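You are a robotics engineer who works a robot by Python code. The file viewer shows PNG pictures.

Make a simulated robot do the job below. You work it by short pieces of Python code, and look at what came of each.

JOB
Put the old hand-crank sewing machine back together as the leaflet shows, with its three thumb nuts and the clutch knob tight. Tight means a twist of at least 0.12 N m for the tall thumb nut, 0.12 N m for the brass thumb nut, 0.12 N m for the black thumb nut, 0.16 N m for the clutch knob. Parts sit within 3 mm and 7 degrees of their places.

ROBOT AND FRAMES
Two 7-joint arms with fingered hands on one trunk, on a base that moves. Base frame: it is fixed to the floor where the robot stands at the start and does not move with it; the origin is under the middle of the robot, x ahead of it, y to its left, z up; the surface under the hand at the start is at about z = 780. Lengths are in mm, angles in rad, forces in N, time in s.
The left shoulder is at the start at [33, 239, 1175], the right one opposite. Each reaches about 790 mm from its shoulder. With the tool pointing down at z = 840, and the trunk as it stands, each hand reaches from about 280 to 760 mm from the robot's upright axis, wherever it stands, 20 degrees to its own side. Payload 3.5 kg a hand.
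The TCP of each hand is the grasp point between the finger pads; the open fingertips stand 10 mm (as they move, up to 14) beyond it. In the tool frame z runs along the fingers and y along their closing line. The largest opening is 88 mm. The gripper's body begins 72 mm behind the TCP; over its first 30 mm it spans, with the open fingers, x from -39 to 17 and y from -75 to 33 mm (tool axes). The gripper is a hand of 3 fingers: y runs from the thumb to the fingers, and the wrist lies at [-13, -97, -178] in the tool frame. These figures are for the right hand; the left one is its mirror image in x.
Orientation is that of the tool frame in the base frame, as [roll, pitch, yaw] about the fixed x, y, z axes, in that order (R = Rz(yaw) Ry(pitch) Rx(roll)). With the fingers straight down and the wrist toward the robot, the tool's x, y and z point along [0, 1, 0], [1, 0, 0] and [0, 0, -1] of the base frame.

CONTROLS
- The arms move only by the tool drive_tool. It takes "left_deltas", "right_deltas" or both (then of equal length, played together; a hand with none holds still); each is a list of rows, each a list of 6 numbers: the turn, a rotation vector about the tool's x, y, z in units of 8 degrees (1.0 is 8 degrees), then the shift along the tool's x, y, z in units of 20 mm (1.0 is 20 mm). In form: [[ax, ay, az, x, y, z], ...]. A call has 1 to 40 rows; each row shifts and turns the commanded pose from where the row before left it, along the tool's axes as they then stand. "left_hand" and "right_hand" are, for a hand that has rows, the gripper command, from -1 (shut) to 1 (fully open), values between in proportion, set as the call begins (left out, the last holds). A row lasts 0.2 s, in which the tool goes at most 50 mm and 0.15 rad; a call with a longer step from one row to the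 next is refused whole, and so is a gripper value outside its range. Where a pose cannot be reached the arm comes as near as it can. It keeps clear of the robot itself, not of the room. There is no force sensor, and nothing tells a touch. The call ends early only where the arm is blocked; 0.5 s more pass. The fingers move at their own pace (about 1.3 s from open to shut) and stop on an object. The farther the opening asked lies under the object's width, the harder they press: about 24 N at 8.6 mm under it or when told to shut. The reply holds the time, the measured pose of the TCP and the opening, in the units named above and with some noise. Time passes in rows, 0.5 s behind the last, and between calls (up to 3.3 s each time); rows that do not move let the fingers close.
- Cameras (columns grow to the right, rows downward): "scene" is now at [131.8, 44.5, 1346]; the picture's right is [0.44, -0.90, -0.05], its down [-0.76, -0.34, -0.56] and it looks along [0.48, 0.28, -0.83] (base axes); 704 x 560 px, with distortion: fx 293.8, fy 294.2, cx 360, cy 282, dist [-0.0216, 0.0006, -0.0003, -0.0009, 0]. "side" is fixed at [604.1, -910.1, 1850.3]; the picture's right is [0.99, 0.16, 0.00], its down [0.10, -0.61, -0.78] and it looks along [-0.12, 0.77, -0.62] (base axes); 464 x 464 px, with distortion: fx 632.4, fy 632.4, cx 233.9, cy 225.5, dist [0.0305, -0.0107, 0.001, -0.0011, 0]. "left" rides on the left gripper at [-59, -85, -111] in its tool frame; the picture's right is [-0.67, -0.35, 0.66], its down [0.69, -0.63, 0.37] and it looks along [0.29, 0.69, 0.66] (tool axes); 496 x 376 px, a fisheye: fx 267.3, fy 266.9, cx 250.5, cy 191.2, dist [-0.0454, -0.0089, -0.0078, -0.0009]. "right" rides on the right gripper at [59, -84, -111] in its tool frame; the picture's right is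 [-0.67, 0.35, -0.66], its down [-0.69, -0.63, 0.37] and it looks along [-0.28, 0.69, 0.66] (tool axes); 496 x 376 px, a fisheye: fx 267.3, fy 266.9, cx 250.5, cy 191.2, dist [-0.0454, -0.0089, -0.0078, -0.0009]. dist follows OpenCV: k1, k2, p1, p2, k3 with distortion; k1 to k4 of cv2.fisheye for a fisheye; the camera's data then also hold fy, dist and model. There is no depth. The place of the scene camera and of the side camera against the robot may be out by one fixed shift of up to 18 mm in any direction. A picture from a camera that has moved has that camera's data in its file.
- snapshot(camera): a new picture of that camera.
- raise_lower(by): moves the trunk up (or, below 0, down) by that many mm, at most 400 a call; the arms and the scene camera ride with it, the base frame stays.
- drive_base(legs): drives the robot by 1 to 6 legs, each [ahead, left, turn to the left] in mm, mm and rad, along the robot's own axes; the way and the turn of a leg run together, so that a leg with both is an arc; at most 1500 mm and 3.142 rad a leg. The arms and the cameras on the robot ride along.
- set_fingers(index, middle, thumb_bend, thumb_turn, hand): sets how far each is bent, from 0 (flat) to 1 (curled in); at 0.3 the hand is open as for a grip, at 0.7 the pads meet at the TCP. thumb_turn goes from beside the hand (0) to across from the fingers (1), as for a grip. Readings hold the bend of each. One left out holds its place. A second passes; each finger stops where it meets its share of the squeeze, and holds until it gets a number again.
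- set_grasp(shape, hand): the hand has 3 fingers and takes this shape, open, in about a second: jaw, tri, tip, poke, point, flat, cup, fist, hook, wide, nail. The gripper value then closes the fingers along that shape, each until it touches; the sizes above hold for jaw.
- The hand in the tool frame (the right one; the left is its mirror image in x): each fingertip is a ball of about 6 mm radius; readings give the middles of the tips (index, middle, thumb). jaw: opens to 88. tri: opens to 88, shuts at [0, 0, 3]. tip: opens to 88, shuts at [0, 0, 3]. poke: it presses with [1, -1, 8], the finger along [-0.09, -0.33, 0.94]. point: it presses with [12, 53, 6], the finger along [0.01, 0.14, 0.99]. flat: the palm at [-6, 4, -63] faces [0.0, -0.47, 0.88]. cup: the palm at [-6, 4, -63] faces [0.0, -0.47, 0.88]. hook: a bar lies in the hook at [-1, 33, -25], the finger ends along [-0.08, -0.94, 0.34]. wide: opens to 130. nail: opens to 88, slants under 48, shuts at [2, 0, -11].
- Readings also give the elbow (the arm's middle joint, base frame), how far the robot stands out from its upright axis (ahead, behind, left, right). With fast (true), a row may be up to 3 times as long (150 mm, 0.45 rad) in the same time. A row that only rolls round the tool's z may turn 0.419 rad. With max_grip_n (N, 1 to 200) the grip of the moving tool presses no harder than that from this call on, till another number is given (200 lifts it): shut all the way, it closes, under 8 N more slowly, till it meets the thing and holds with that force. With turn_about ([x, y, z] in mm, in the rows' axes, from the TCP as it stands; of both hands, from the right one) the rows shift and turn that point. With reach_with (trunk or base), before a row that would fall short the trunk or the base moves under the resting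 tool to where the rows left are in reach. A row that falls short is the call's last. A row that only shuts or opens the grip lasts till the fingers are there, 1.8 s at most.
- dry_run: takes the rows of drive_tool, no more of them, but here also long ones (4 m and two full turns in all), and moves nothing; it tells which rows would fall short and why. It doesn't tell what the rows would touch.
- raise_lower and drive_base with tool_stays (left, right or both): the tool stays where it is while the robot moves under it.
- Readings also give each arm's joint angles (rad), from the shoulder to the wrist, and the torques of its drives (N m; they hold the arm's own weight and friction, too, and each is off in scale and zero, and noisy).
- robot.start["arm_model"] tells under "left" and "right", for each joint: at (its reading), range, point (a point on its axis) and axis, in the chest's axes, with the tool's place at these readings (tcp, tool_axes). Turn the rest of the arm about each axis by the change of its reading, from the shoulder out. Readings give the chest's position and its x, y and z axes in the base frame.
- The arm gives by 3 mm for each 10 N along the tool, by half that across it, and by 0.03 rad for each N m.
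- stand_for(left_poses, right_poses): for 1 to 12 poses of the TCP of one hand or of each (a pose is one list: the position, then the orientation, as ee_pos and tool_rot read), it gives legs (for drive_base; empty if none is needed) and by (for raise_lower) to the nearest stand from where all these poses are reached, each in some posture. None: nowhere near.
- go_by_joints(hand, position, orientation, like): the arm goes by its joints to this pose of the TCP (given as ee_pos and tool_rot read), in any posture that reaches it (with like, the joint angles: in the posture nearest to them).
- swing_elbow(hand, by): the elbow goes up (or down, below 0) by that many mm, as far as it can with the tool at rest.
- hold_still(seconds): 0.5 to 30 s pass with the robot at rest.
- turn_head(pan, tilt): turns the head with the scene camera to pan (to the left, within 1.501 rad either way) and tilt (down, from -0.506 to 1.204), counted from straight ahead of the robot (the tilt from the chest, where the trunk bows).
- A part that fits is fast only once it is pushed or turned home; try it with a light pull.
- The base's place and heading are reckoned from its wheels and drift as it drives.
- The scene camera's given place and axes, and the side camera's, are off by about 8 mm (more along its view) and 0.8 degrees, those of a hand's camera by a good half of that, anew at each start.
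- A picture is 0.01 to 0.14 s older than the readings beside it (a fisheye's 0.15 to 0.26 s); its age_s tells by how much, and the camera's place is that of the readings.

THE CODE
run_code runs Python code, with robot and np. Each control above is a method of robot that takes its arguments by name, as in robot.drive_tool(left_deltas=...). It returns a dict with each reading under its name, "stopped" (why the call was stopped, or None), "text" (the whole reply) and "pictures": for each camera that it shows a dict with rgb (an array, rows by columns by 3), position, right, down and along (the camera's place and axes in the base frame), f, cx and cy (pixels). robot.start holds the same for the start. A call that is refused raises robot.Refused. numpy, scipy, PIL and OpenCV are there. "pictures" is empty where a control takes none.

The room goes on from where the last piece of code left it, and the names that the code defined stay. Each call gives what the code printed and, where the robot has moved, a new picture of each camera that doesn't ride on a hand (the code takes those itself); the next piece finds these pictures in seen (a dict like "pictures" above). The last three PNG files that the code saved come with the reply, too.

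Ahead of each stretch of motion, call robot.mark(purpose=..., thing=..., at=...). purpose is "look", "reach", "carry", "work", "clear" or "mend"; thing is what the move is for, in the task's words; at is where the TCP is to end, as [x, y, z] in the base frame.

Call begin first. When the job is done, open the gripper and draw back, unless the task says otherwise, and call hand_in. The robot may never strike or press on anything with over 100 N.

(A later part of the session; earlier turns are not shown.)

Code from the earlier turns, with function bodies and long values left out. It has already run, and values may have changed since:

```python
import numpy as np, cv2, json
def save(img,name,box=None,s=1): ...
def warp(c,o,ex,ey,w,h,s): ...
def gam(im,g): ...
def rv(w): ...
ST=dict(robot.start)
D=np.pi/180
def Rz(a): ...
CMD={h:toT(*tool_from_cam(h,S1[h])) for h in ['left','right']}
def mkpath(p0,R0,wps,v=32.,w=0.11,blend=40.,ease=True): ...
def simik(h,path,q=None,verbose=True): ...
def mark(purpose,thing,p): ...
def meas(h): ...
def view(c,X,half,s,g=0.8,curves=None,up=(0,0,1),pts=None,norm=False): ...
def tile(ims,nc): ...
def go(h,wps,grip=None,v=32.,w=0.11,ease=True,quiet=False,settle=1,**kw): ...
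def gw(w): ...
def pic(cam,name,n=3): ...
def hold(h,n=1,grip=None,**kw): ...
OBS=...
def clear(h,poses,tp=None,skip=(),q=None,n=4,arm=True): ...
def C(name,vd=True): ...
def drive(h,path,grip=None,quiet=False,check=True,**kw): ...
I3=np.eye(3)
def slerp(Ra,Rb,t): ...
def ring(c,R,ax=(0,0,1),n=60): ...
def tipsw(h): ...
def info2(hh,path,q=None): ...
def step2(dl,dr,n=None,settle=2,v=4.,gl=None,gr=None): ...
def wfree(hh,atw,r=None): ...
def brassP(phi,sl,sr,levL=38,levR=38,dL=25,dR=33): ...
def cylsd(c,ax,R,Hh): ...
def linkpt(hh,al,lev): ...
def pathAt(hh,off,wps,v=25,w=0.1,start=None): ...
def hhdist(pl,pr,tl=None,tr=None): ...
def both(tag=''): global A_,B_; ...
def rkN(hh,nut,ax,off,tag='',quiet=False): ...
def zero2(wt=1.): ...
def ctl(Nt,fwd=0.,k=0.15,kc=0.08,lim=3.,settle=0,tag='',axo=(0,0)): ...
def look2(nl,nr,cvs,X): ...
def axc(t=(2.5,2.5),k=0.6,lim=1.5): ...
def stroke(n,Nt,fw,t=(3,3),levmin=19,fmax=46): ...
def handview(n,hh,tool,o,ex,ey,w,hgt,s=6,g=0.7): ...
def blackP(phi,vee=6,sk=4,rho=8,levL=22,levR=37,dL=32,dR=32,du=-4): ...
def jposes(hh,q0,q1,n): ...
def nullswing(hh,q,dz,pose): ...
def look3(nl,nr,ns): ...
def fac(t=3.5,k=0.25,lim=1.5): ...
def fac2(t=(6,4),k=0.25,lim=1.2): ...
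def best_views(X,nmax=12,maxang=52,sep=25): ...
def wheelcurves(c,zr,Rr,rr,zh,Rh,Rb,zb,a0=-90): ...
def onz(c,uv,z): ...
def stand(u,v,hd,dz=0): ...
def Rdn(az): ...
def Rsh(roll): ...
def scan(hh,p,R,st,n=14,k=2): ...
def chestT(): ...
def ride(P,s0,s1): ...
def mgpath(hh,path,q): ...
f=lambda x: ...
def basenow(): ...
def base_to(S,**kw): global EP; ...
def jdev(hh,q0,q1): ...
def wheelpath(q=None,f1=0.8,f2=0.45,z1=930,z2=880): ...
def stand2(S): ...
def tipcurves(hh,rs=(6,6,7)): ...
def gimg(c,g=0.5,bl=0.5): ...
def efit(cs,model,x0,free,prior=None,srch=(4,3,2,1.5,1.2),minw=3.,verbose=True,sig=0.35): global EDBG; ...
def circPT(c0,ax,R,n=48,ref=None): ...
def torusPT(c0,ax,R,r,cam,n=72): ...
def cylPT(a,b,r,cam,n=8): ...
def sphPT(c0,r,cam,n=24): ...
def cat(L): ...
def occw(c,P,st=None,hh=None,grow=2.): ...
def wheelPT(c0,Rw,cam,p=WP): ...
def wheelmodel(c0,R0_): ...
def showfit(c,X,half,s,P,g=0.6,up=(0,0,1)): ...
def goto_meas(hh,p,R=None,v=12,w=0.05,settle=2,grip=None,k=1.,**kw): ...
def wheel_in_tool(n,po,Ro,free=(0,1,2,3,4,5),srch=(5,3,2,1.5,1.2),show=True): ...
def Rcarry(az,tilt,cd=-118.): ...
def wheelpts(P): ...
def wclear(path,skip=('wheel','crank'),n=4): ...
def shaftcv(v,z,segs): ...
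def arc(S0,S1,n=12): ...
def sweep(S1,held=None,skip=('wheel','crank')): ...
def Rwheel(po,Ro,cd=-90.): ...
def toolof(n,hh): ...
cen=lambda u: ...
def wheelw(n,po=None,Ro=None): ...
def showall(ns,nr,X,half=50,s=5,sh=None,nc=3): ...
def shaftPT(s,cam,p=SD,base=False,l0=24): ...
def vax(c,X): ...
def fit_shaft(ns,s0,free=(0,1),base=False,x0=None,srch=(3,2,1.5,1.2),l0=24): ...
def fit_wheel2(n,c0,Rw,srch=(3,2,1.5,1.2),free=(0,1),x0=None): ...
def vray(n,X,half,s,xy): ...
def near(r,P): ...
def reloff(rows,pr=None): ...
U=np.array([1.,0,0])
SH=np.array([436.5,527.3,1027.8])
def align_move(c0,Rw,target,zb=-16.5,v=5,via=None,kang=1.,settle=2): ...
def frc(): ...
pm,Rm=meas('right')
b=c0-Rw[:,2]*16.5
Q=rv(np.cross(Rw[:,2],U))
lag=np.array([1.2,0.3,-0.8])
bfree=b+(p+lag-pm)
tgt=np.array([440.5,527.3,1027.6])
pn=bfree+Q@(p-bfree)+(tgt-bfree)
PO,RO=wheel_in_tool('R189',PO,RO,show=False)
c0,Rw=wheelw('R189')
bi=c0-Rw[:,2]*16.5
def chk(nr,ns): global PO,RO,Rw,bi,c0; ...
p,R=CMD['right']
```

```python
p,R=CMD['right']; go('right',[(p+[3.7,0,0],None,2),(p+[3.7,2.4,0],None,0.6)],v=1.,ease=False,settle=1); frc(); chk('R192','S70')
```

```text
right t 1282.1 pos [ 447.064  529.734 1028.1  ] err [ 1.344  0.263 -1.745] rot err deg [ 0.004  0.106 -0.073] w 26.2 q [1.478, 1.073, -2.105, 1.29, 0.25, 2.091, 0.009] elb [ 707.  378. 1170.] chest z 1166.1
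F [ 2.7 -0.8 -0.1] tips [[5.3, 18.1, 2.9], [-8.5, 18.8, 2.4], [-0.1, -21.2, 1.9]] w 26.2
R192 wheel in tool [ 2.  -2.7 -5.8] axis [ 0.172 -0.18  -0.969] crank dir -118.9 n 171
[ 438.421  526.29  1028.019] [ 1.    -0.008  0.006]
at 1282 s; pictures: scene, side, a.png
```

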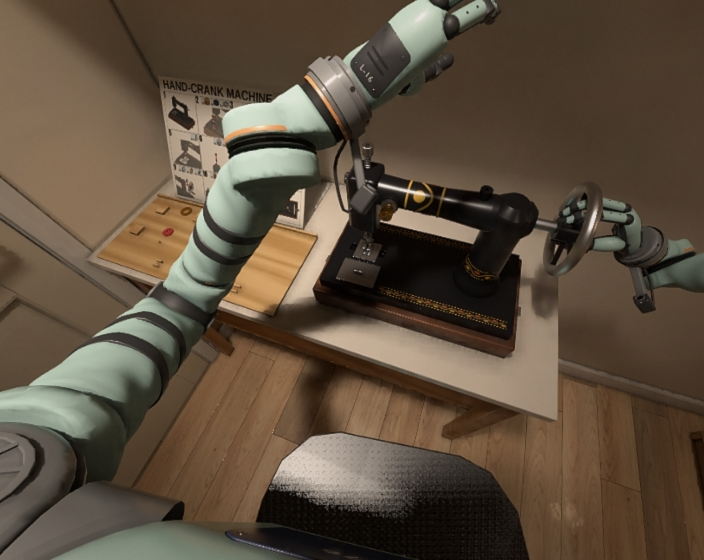

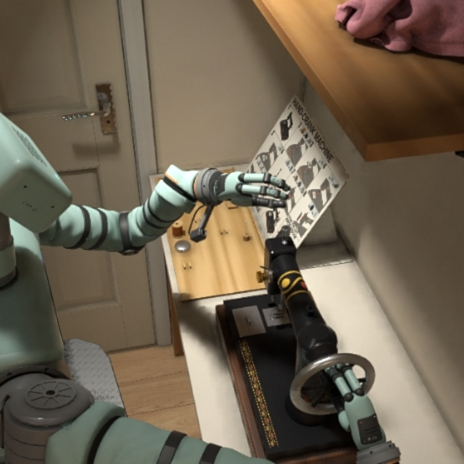

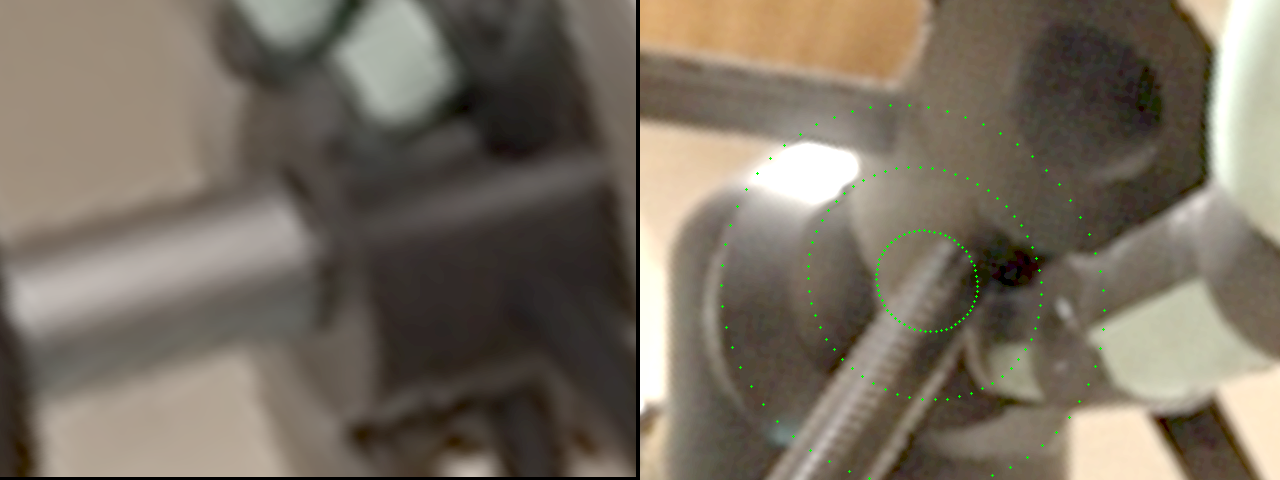

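```python
def planeU(n,u,v0,z0,half,s,g=0.5,norm=97):
    im=warp(C(n),np.array([u,v0-half,z0+half]),np.array([0,1.,0]),np.array([0,0,-1.]),2*half,2*half,s).astype(float)
    lo_,hi_=np.percentile(im,[0.5,norm]); return np.ascontiguousarray(gam(np.clip((im-lo_)/(hi_-lo_),0,1)*255,g))
ims=[]
for n in('R185','R186','R187','R188','R191','R192'):
    im=planeU(n,405,527.3,1027.8,36,6,norm=85)
    for r_ in(7.3,16.8,28): 
        for a in np.arange(0,360,7.5): cv2.circle(im,(int(216+6*r_*np.cos(a*D)),int(216+6*r_*np.sin(a*D))),0,(0,255,0),-1)
    cv2.putText(im,n,(4,16),0,.5,(255,0,0),1); ims.append(im)
save(tile(ims,3),'a.png')
```

```text
at 1282 s; pictures: a.png
```

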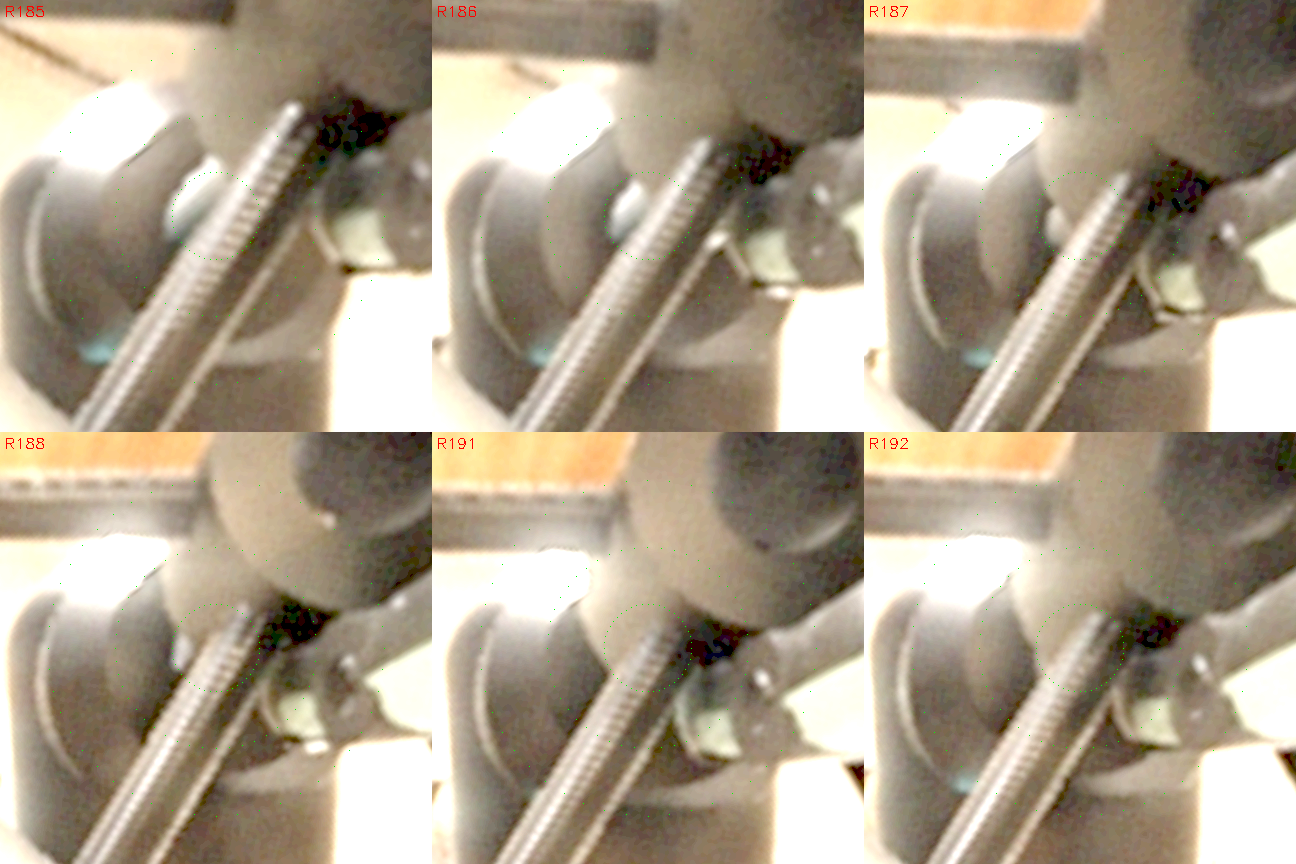

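```python
def wiggle(cen,rad,n=10,push=0.,roll=5.,ph=0.,pivot=None,tilt=0.):
    p,R=CMD['right']; pv=bi if pivot is None else pivot; path=[]
    for k in range(1,n+3):
        a=ph*D+2*np.pi*k/n; e=min(1,k/2,(n+2-k)/2); Q=rv(U*roll*D*np.sin(2*np.pi*k/(n+2)*2))@rv(np.array([0,-np.sin(a),np.cos(a)])*tilt*D*e)
        path.append((pv+Q@(p-pv)+np.array([-push*min(1,k/2),cen[0]*min(1,k/2)+rad*e*np.cos(a),cen[1]*min(1,k/2)+rad*e*np.sin(a)]),Q@R))
    drive('right',path+[path[-1]])
wiggle((0.15,-0.35),1.0,push=1.2,ph=-120); frc(); chk('R193','S71')
```

```text
right t 1285.2 pos [ 444.629  529.79  1028.6  ] err [ 0.109  0.17  -0.895] rot err deg [ 0.004  0.106 -0.188] w 25.9 q [1.487, 1.079, -2.105, 1.304, 0.262, 2.073, 0.016] elb [ 710.  377. 1172.] chest z 1164.2
F [ 0.9  1.4 -3.3] tips [[5.1, 17.3, 3.5], [-9.8, 17.8, 2.8], [-0.2, -21.3, 2.1]] w 25.9
R193 wheel in tool [ 1.5 -3.9 -5.6] axis [ 0.184 -0.163 -0.969] crank dir -117.9 n 159
[ 434.919  530.624 1024.718] [ 0.999 -0.022  0.026]
at 1285 s; pictures: scene, side, a.png
```

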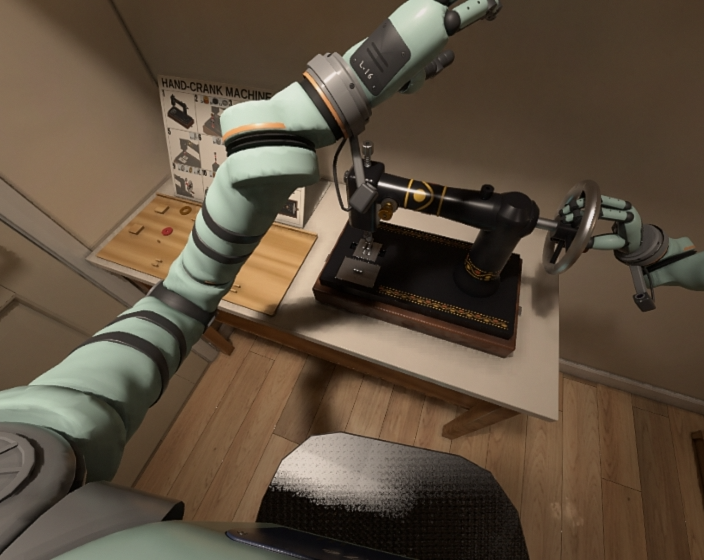

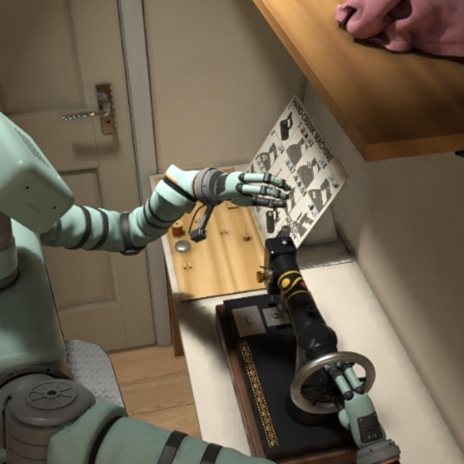

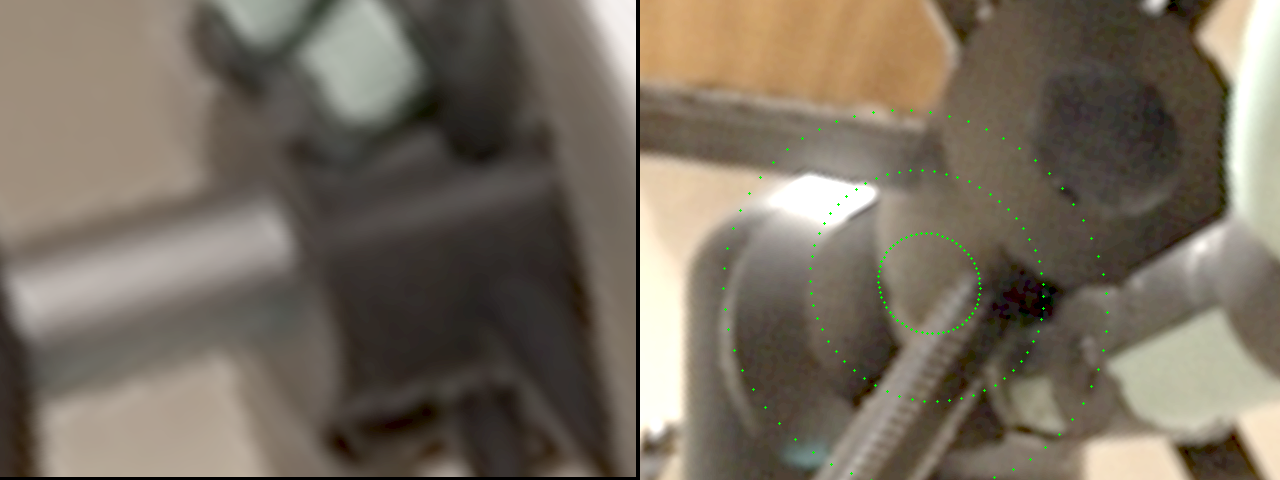

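```python
p,R=CMD['right']; go('right',[(p+[-3,0.6,-1.3],None),(p+[-14,0.6,-1.3],None)],v=2.4,ease=False,settle=1); frc(); chk('R194','S72')
print('crank angle',np.arctan2(Rw[2,0],Rw[1,0])/D)
```

```text
right t 1286.9 pos [ 430.819  529.405 1026.8  ] err [ 0.299 -0.815 -1.395] rot err deg [-0.062  0.153 -0.132] w 26.2 q [1.499, 1.045, -2.124, 1.306, 0.295, 2.059, 0.002] elb [ 695.  384. 1171.] chest z 1164.5
F [ 0.2  2.  -0.3] tips [[3.1, 17.8, 2.8], [-8.3, 19.6, 3.8], [0.0, -21.0, 2.0]] w 26.2
R194 wheel in tool [ 1.4 -2.9 -5.7] axis [ 0.161 -0.177 -0.971] crank dir -118.5 n 161
[ 421.21   529.503 1026.265] [1.    0.002 0.01 ]
crank angle -62.51500300915222
at 1287 s; pictures: scene, side, a.png
```

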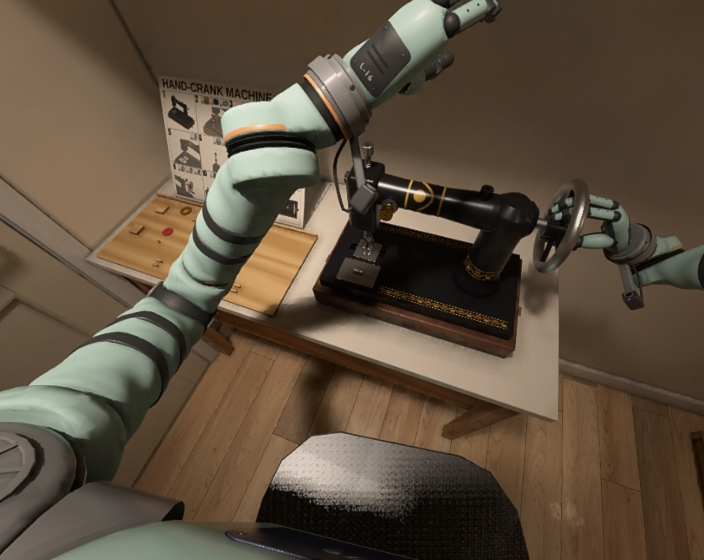

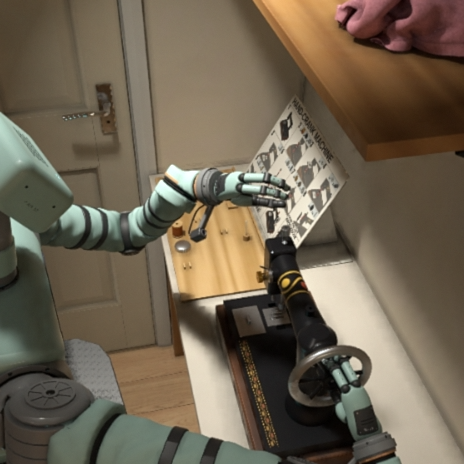

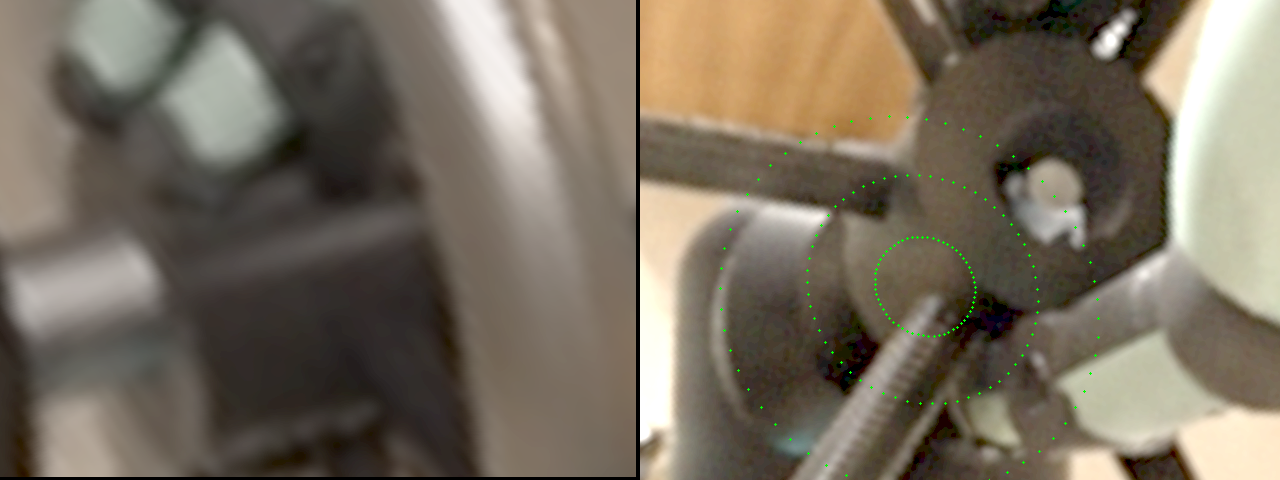

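```python
def rollU(ang,du,pv,n,d=(0,0)):
    p,R=CMD['right']; pv=np.array(pv,float); out=[]
    for k in range(1,n+1):
        t=k/n; t=0.5*t+0.5*t*t*(3-2*t); Q=rv(U*ang*D*t); out.append((pv+Q@(p-pv)+np.array([du,d[0],d[1]])*t,Q@R))
    return out
pm,_=meas('right'); pv=bi+(CMD['right'][0]-pm)
path=rollU(-27.5,-10,pv,9,d=(0.6,0)); info2('right',path)
drive('right',path+[path[-1]]); frc(); chk('R195','S73'); print('crank angle',np.arctan2(Rw[2,0],Rw[1,0])/D)
```

```text
right 9 ok True [ 1.58  1.02 -2.29  1.44  0.62  1.96  0.35] mg 0.27 (row 8, q3) maxdq 0.05 elb [ 692.  390. 1183.] wr [609. 541. 953.]
right t 1289.0 pos [ 422.191  531.458 1026.3  ] err [ 1.671  0.38  -1.879] rot err deg [-0.116  0.339 -0.259] w 26.2 q [1.499, 1.073, -2.152, 1.45, 0.579, 1.866, 0.415] elb [ 710.  377. 1173.] chest z 1165.9
F [ 0.6 -0.4 -2.9] tips [[5.0, 17.6, 2.7], [-8.3, 19.6, 3.8], [-1.9, -20.8, 1.8]] w 26.2
R195 wheel in tool [ 0.5 -3.1 -5.6] axis [ 0.134 -0.186 -0.973] crank dir -120.2 n 166
[ 411.72   528.985 1025.749] [ 1.     0.025 -0.017]
crank angle -88.49182298866354
at 1289 s; pictures: scene, side, a.png
```

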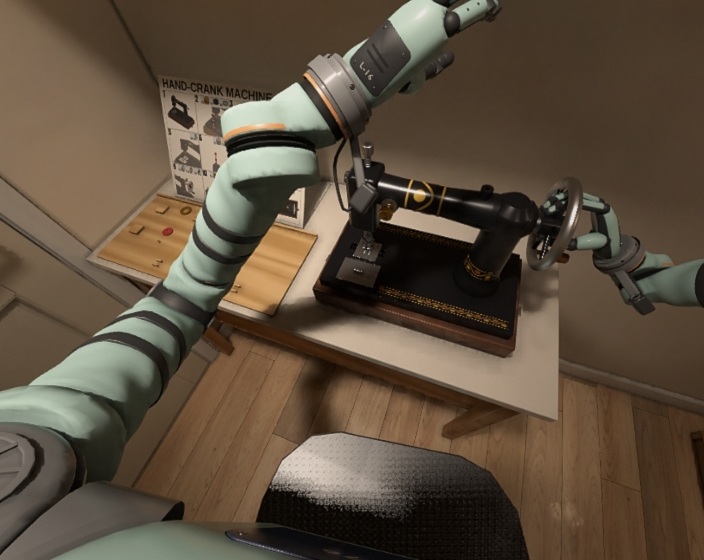

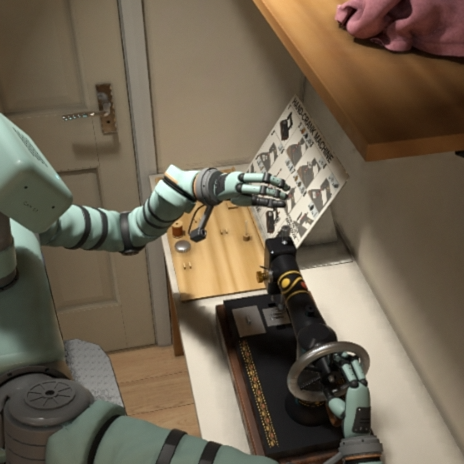

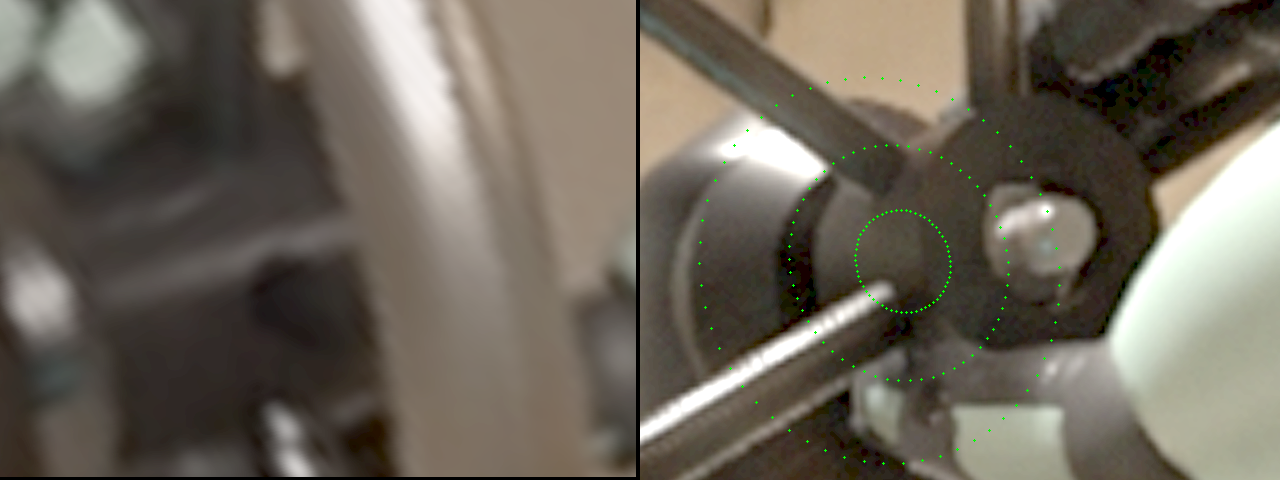

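```python
pm,_=meas('right'); pv=bi+(CMD['right'][0]-pm)
path=rollU(-1.5,-15,pv,6,d=(0,-0.7)); drive('right',path+[path[-1]]); frc(); chk('R196','S74'); print('crank angle',np.arctan2(Rw[2,0],Rw[1,0])/D)
save(tile([view('S74',(420,526,1027),(45,35),7,0.55),view('R196',(425,526,1027),(45,35),7,0.5,norm=97)],2),'a.png')
```

```text
right t 1290.5 pos [ 414.642  531.827 1027.4  ] err [ 9.122  0.735 -0.014] rot err deg [ 0.204  0.715 -0.892] w 26.8 q [1.51, 1.058, -2.152, 1.471, 0.63, 1.826, 0.424] elb [ 704.  380. 1174.] chest z 1164.7
F [20.8  1.5  3.6] tips [[5.2, 16.9, 2.4], [-9.2, 16.9, 1.5], [0.5, -21.6, 2.4]] w 26.8
R196 wheel in tool [ 1.4 -3.7 -5.9] axis [ 0.148 -0.183 -0.972] crank dir -117.7 n 160
[ 407.334  529.987 1025.818] [ 1.     0.004 -0.013]
crank angle -92.29770488345868
at 1291 s; pictures: scene, side, a.png
```

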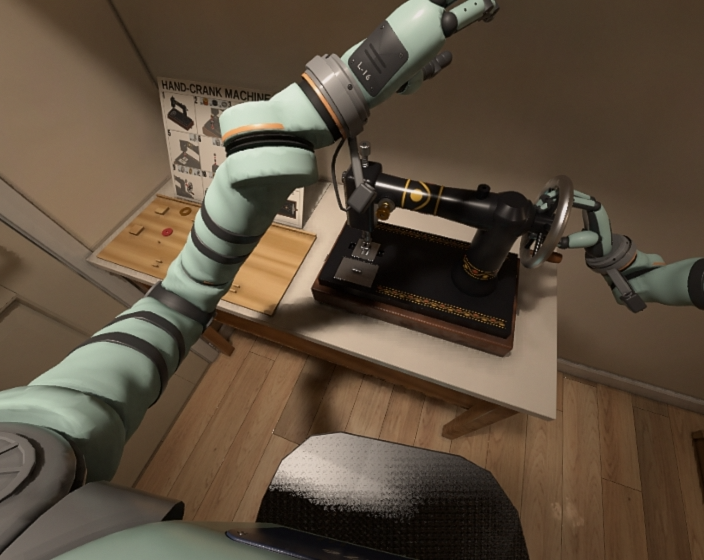

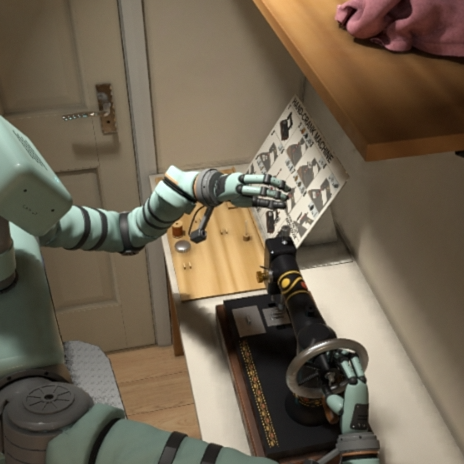

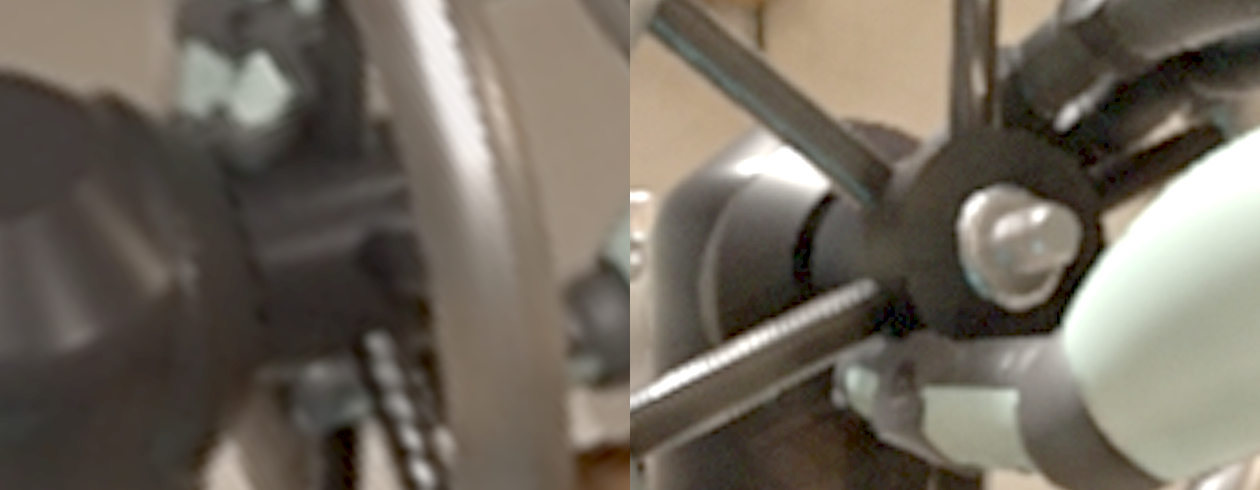

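```python
mark('clear','handwheel',CMD['right'][0]+U*50)
p,R=CMD['right']
go('right',[(p+[9.5,0,0],None)],v=4,ease=False,settle=0)
hold('right',1,grip=gw(50))
p,R=CMD['right']; Rs=Rsh(62)
go('right',[(p+[22,0,0],None),(np.array([452,530,1026.])-(meas('right')[0]-p),slerp(R,Rs,1.))],v=8,w=0.07,settle=2); frc()
pic('right','R197',3); pic('scene','S75',4)
c=C('R197'); m=wheelmodel(c0,Rw); x=efit([c],m,np.zeros(6),range(6),srch=(5,3,2,1.5,1.2)); c1=c0+x[:3]; Rw1=Rw@rv(x[3:6]*D); print(c1,Rw1[:,2],'crank',np.arctan2(Rw1[2,0],Rw1[1,0])/D)
save(tile([view('S75',(425,526,1027),(45,35),7,0.55),view('R197',(425,529,1026),(35,27.2),9,0.5,norm=97)],2),'a.png')
```

```text
right t 1291.6 pos [ 415.051  531.78  1027.4  ] err [ 0.032  0.689 -0.014] rot err deg [-0.106  0.201 -0.694] w 26.7 q [1.506, 1.07, -2.15, 1.47, 0.616, 1.833, 0.433] elb [ 705.  376. 1176.] chest z 1164.9
right t 1293.3 pos [ 415.229  528.831 1025.5  ] err [ 0.209 -2.261 -1.914] rot err deg [-0.184  0.59  -0.235] w 50.0 q [1.494, 1.061, -2.145, 1.464, 0.609, 1.841, 0.429] elb [ 705.  380. 1173.] chest z 1165.0
right t 1295.6 pos [ 451.428  531.411 1025.4  ] err [-0.363 -0.85  -2.514] rot err deg [-0.419  0.241  0.076] w 51.2 q [1.408, 1.171, -2.101, 1.588, 0.71, 1.868, 0.225] elb [ 735.  358. 1167.] chest z 1166.0
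F [-0.2  2.3  5.7] tips [[5.1, 31.7, 3.3], [-10.3, 32.5, 3.2], [-0.2, -32.3, 1.2]] w 51.2
fit [-1.79  0.91  0.41 -0.14 -0.86 -2.21] sd [0.17 0.1  0.07 0.21 0.18 0.11] n 202 / 270 med 0.21
[ 422.048  530.964 1026.01 ] [1.    0.007 0.002] crank -94.50395558983091
at 1296 s; pictures: scene, side, a.png
```

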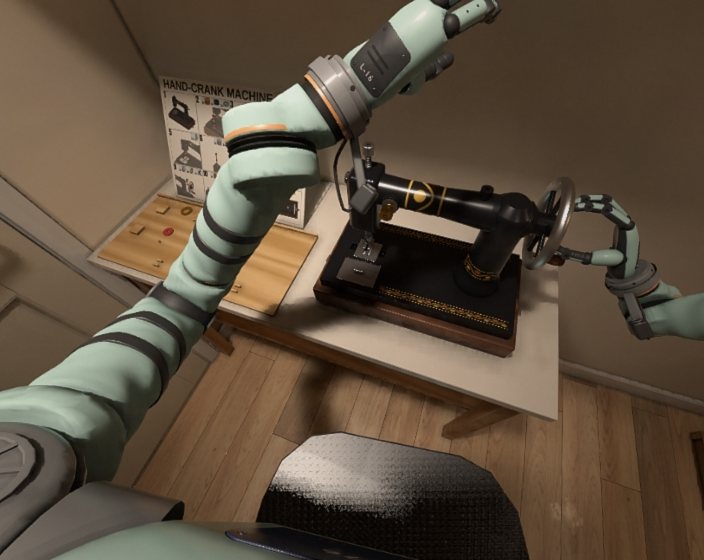

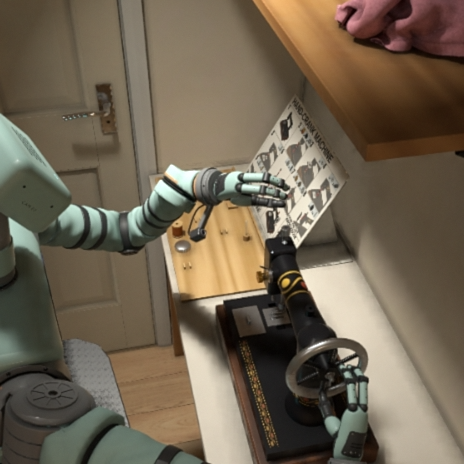

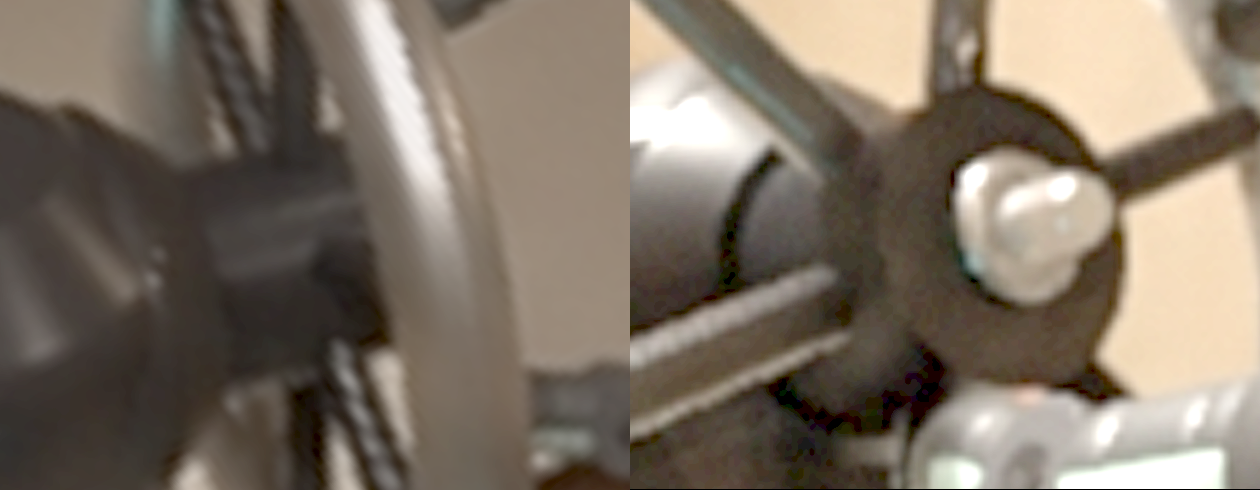

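```python
zero2(1.)
mark('work','handwheel',(440,531,1026))
p,R=CMD['right']
go('right',[(p+[-1,-0.3,0.3],None)],v=0.3,ease=False,settle=0,grip=gw(15))
p,R=CMD['right']; go('right',[(p+[-15,0,0],None)],v=3.5,ease=False,settle=1); frc()
pic('right','R198',3)
c=C('R198'); m=wheelmodel(c1,Rw1); x=efit([c],m,np.zeros(6),range(6),srch=(5,3,2,1.5,1.2)); c2=c1+x[:3]; Rw2=Rw1@rv(x[3:6]*D); print(c2,Rw2[:,2],'crank',np.arctan2(Rw2[2,0],Rw2[1,0])/D)
save(tile([view('R197',(425,529,1026),(35,27.2),9,0.5,norm=97),view('R198',(425,529,1026),(35,27.2),9,0.5,norm=97)],2),'a.png')
```

```text
right t 1298.3 pos [ 451.557  531.469 1025.3  ] err [ 0.766 -0.492 -2.914] rot err deg [-0.419  0.191 -0.012] w 16.3 q [1.408, 1.171, -2.1, 1.588, 0.709, 1.866, 0.225] elb [ 735.  358. 1167.] chest z 1166.0
right t 1299.6 pos [ 444.767  532.728 1026.1  ] err [ 8.977  0.767 -2.114] rot err deg [-0.362  0.19   0.332] w 17.4 q [1.417, 1.152, -2.094, 1.592, 0.735, 1.838, 0.227] elb [ 732.  363. 1169.] chest z 1165.0
F [13.6 -2.5 -1.3] tips [[6.0, 14.5, 3.8], [-10.1, 13.7, 3.3], [1.6, -13.9, 2.3]] w 17.4
fit [-1.98 -0.86 -0.93 -0.16  0.04  0.01] sd [0.15 0.1  0.07 0.22 0.18 0.12] n 181 / 270 med 0.20
[ 420.069  530.104 1025.075] [1.    0.01  0.001] crank -94.49406508833756
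at 1300 s; pictures: scene, side, a.png
```

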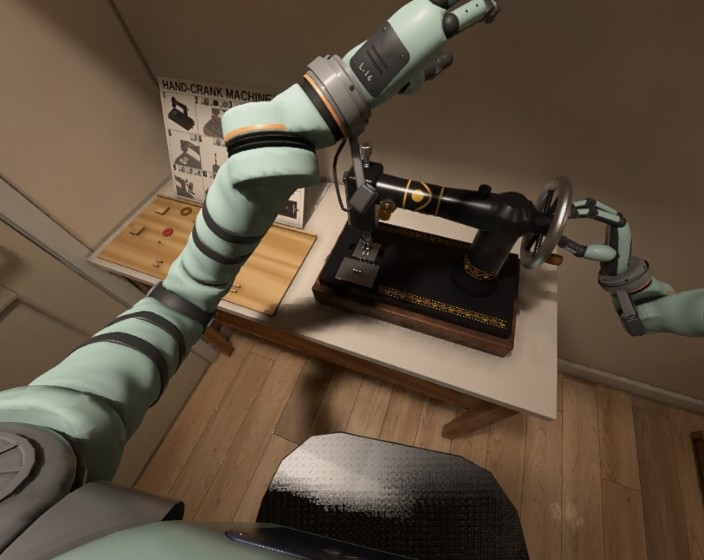

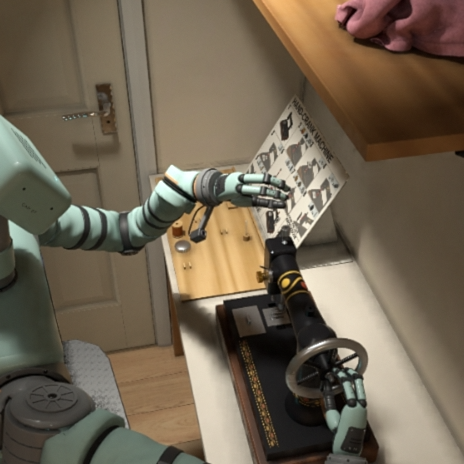

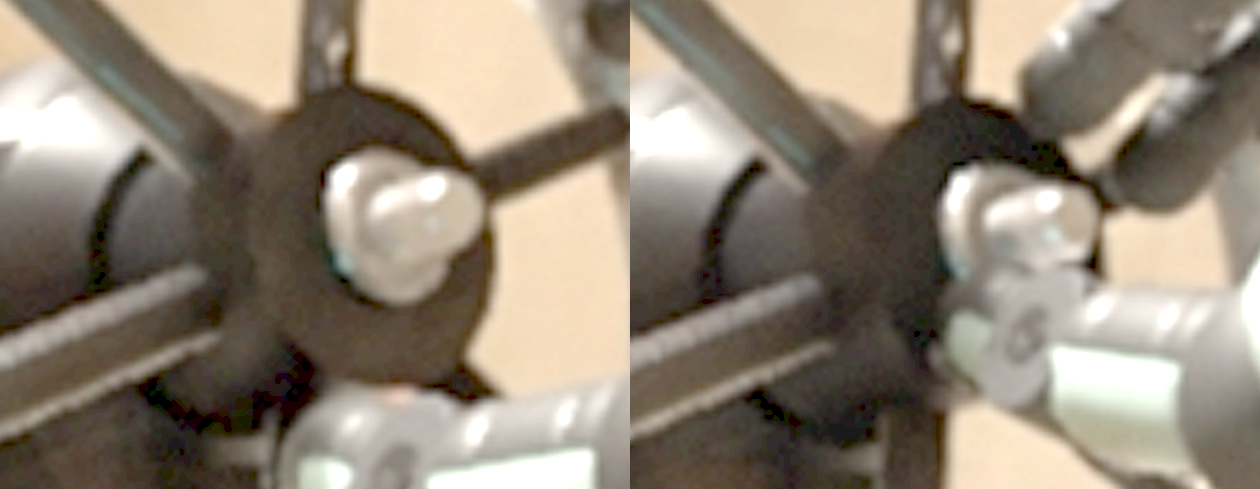

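```python
p,R=CMD['right']; sh_=R[:,1]*-3.3+np.array([0,-0.6,0])
go('right',[(p+[8,0,0]+sh_*0.6,None),(p+[6,0,0]+sh_,None),(p+[-4.5,0,0]+sh_,None)],v=4,ease=False,settle=1); frc()
pic('right','R199',3)
c=C('R199'); m=wheelmodel(c2,Rw2); x=efit([c],m,np.zeros(6),range(6),srch=(5,3,2,1.5,1.2)); c3=c2+x[:3]; Rw3=Rw2@rv(x[3:6]*D); print(c3,Rw3[:,2],'crank',np.arctan2(Rw3[2,0],Rw3[1,0])/D, 'tips',tipsw('right').round(1))
save(tile([view('R198',(425,529,1026),(35,27.2),9,0.5,norm=97),view('R199',(425,529,1026),(35,27.2),9,0.5,norm=97)],2),'a.png')
```

```text
right t 1301.5 pos [ 443.107  530.573 1024.   ] err [11.816  0.762 -1.301] rot err deg [-0.189  0.192 -0.183] w 19.2 q [1.407, 1.15, -2.084, 1.597, 0.738, 1.831, 0.211] elb [ 732.  364. 1163.] chest z 1165.2
F [23.3 -0.9  2.3] tips [[4.4, 15.1, 3.2], [-10.1, 13.7, 3.3], [0.8, -12.1, 1.0]] w 19.2
fit [ 1.07  0.12  1.33  0.01 -0.18  0.01] sd [0.16 0.11 0.08 0.24 0.19 0.14] n 165 / 270 med 0.21
[ 421.141  530.221 1026.405] [1.    0.01  0.004] crank -94.48050666923605 tips [[ 440.   533.8 1039.4]
 [ 439.9  546.  1031.3]
 [ 442.1  524.2 1013.7]]
at 1301 s; pictures: scene, side, a.png
```

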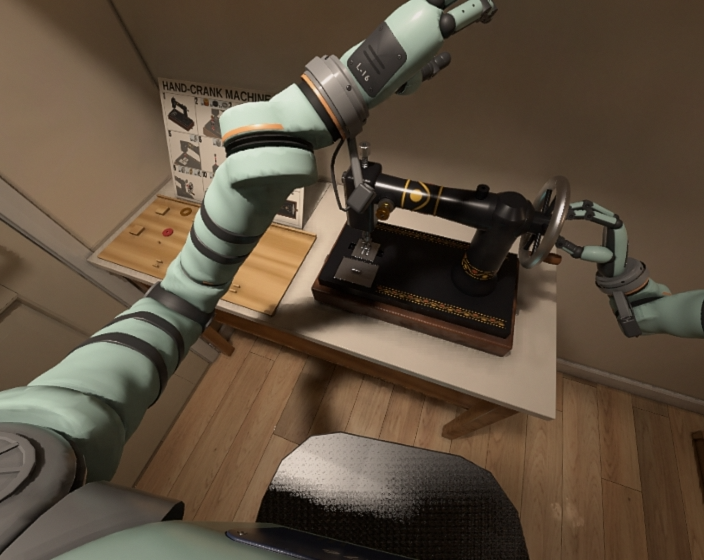

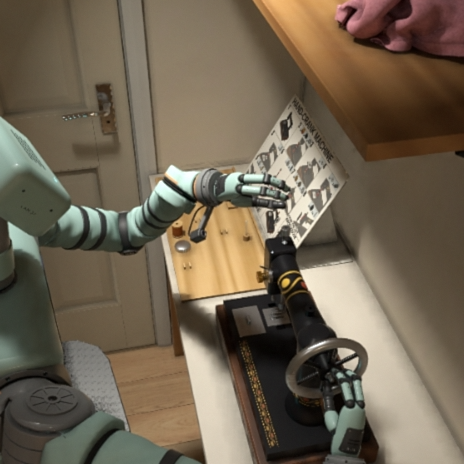

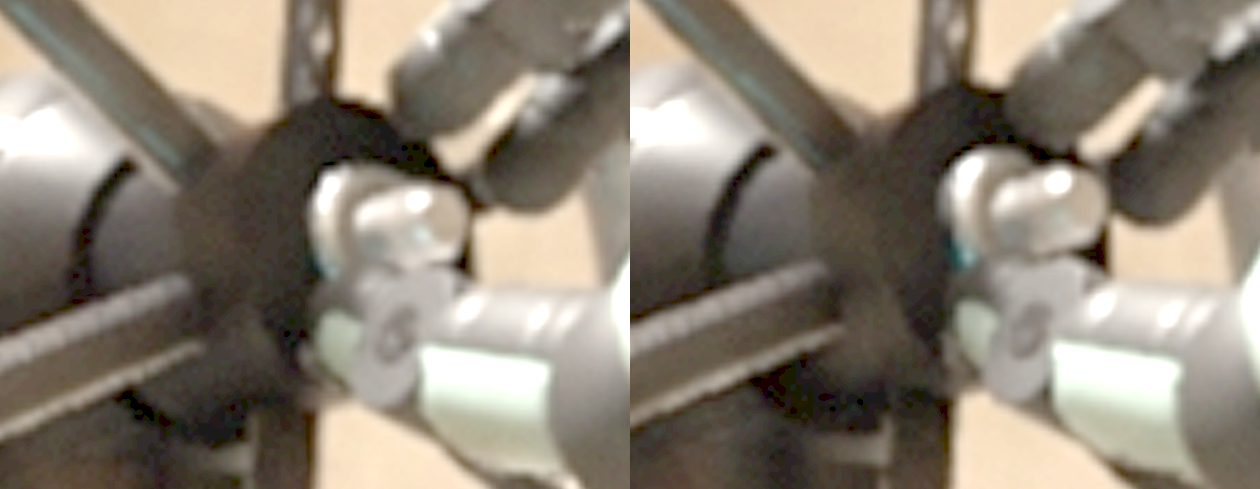

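```python
WH=np.array([421,530.2,1026.])   # wheel centre in this stand's odometry
def setwheel(c):
    c=np.array(c,float)
    def fw(P):
        d=P-c; return np.minimum(np.hypot(np.hypot(d[:,1],d[:,2])-61.75,d[:,0])-8.2,cylsd(c,U,60,3.5)(P))
    OBS['wheel']=fw; OBS['hub']=cylsd(c-U*2,U,16.8,14.5); OBS['crank']=cylsd(c+[35,0,-61],U,11,28); OBS['shaft']=cylsd(c+U*12,U,7.3,13)
setwheel(WH)
Sn=basenow(); print(np.round(Sn,1)); SW=(-70,18,35); XWa=np.array([-402,538,797.])
p,R=CMD['right']; qn=np.array(ST['right_joint angles'])
for azp,fr,rel in((150,0.6,(40,390,1000)),(135,0.8,(30,390,980)),(150,0.9,(20,380,960))):
    CH=None; Rrel=Rz(-SW[2]*D)@Rdn(azp); Rt_tr=slerp(R,Rz(Sn[2]*D)@Rrel,fr); ptr=ride((np.array(rel,float),I3),(0,0,0),Sn)[0]
    path=mkpath(p,R,[(p+[45,0,0],None,12),((490,450,1030),slerp(R,Rt_tr,0.25)),((420,395,1010),slerp(R,Rt_tr,0.6)),(ptr,Rt_tr)],v=25,w=0.1)
    q1=info2('right',path); clear('right',path[3:],n=3)
    CH=stand2(SW) if False else None; st=stand2(SW); CH=st; P1=ride(path[-1],Sn,SW); pa=mkpath(*P1,[(XWa+[0,-10,70],Rdn(azp)),(XWa,None)],v=25); info2('right',pa,q1); e=simik('right',pa[:1],q1,verbose=False)[0][2][3]; print('   elbow on arrival',e.round()); CH=None
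```

```text
[339.8  11.3   9.8]
right 17 ok False [ 2.22  0.87 -2.49  2.47  2.29  1.15 -0.51] mg 0.03 (row 13, q4) maxdq 0.29 elb [ 620.  370. 1338.] wr [ 477.  327. 1093.]
clear: [('shaft', (13.3, 'index', 0)), ('crank', (23.2, 'thumb', 0)), ('hub', (24.2, 'middle', 0))] | IK fail [11] q end [ 2.225  0.87  -2.492  2.467  2.287  1.146 -0.514] mg 0.03
right 16 ok False [ 1.78  0.22 -2.54  0.96  2.83 -0.1  -0.04] mg 0.03 (row 7, q3) maxdq 0.17 elb [-125.  423. 1170.] wr [-309.  522.  974.]
   elbow on arrival [  27.  460. 1339.]
right 20 ok False [ 2.49  0.46 -2.54  2.45  2.83  1.12 -0.28] mg 0.03 (row 12, q3) maxdq 0.24 elb [ 489.  326. 1391.] wr [ 422.  304. 1112.]
clear: [('shaft', (12.2, 'index', 0)), ('crank', (22.8, 'thumb', 0)), ('hub', (22.9, 'middle', 0))] | IK fail [9, 10, 11, 12, 13, 14, 15, 16] q end [ 2.493  0.459 -2.536  2.454  2.832  1.122 -0.276] mg 0.03
right 15 ok False [ 1.85  0.15 -2.54  1.07  1.43 -0.33  1.77] mg 0.03 (row 0, q3) maxdq 1.62 elb [-141.  405. 1184.] wr [-325.  479.  975.]
   elbow on arrival [ -68.  372. 1387.]
right 21 ok False [ 2.52  0.38 -2.54  2.38  2.83  0.9  -0.28] mg 0.03 (row 13, q3) maxdq 0.29 elb [ 467.  317. 1391.] wr [ 405.  314. 1111.]
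clear: [('shaft', (12.3, 'index', 0)), ('crank', (22.8, 'thumb', 0)), ('hub', (23.0, 'middle', 0))] | IK fail [10, 11, 12, 13, 14, 15, 16, 17] q end [ 2.518  0.384 -2.536  2.383  2.832  0.902 -0.282] mg 0.03
right 15 ok False [ 1.78  0.22 -2.54  0.96  2.83 -0.1  -0.04] mg 0.03 (row 0, q3) maxdq 0.15 elb [-125.  423. 1170.] wr [-309.  522.  974.]
   elbow on arrival [ -83.  356. 1387.]
at 1301 s; pictures: none, as the robot has not moved
```

```python
p,R=CMD['right']; ret=mkpath(p,R,[(p+[50,0,0],None)],v=14); qr=simik('right',ret,verbose=False)[-1][0]; res=[]
st=stand2(SW)
for dz in(0,-70,-140):
  CH=None; q0=nullswing('right',qr,dz,ret[-1])
  for azp in(120,150):
    for fr,rel in((0.2,(0,400,980)),(0.4,(-20,410,950)),(0.7,(-40,420,920)),(0.2,(60,400,980))):
        CH=None; Rrel=Rz(-SW[2]*D)@Rdn(azp); Rt_tr=slerp(R,Rz(Sn[2]*D)@Rrel,fr); ptr=ride((np.array(rel,float),I3),(0,0,0),Sn)[0]
        path=mkpath(*ret[-1],[((495,450,1015),slerp(R,Rt_tr,0.2)),((430,400,990),slerp(R,Rt_tr,0.5)),(ptr,Rt_tr)],v=25,w=0.1)
        m1,j1,q1,e1=mgpath('right',path,q0); CH=st; P1=ride(path[-1],Sn,SW); pa=mkpath(*P1,[(XWa+[0,-10,70],Rdn(azp)),(XWa,None)],v=25); m2,j2,q2,e2=mgpath('right',pa,q1)
        res.append((round(min(m1,m2),2),dz,azp,fr,rel,int(j1),int(j2),q1.round(1),q2.round(1),ride((e1,I3),Sn,SW)[0].round()))
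CH=None
for r in sorted(res,key=lambda r:-r[0])[:8]: print(r)
```

```text
(np.float64(0.4), -140, 150, 0.2, (60, 400, 980), 4, 4, array([ 0.3,  0.9, -0.7,  2.1,  0.5,  0.3,  0.7]), array([ 1.2,  0.4, -1.1,  1.1,  1. , -1. ,  0.8]), array([233., 391., 965.]))
(np.float64(0.39), -140, 150, 0.2, (0, 400, 980), 4, 4, array([ 0.4,  0.7, -0.7,  2.1,  0.5,  0.1,  0.7]), array([ 1.1,  0.4, -1. ,  1.1,  1. , -1. ,  0.8]), array([184., 372., 925.]))
(np.float64(0.35), -140, 120, 0.2, (0, 400, 980), 4, 2, array([ 0.2,  0.5, -0.6,  2.1,  0.6, -0. ,  0.6]), array([ 0.9, -0. , -0.4,  1. ,  0.3, -1.4,  1.2]), array([181., 326., 896.]))
(np.float64(0.34), -140, 120, 0.2, (60, 400, 980), 4, 4, array([ 0.2,  0.8, -0.6,  2.2,  0.6,  0.1,  0.6]), array([ 0.9,  0. , -0.5,  1. ,  0.4, -1.4,  1.2]), array([234., 356., 937.]))
(np.float64(0.29), -140, 150, 0.4, (-20, 410, 950), 4, 4, array([ 0.4,  0.6, -0.7,  2.2,  0.6, -0.5,  0.8]), array([ 1.1,  0.3, -0.9,  1.1,  0.9, -1.1,  0.7]), array([155., 358., 907.]))
(np.float64(0.22), -140, 120, 0.4, (-20, 410, 950), 4, 2, array([ 0.1,  0.2, -0.5,  2.2,  0.5, -0.7,  0.7]), array([ 0.9, -0.1, -0.3,  1. ,  0.2, -1.4,  1.1]), array([124., 243., 861.]))
(np.float64(0.14), -140, 150, 0.7, (-40, 420, 920), 4, 4, array([ 0.6,  0.4, -0.8,  2.1,  0.7, -1.3,  1.2]), array([ 1. ,  0.3, -0.8,  1.1,  0.9, -1.1,  0.7]), array([ 76., 386., 921.]))
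(np.float64(0.05), -140, 120, 0.7, (-40, 420, 920), 4, 2, array([ 0.3, -0.1, -0.6,  2.2,  0.3, -1.6,  1.1]), array([ 0.9, -0. , -0.3,  1. ,  0.3, -1.4,  1.1]), array([ 29., 232., 868.]))
at 1301 s; pictures: none, as the robot has not moved
```

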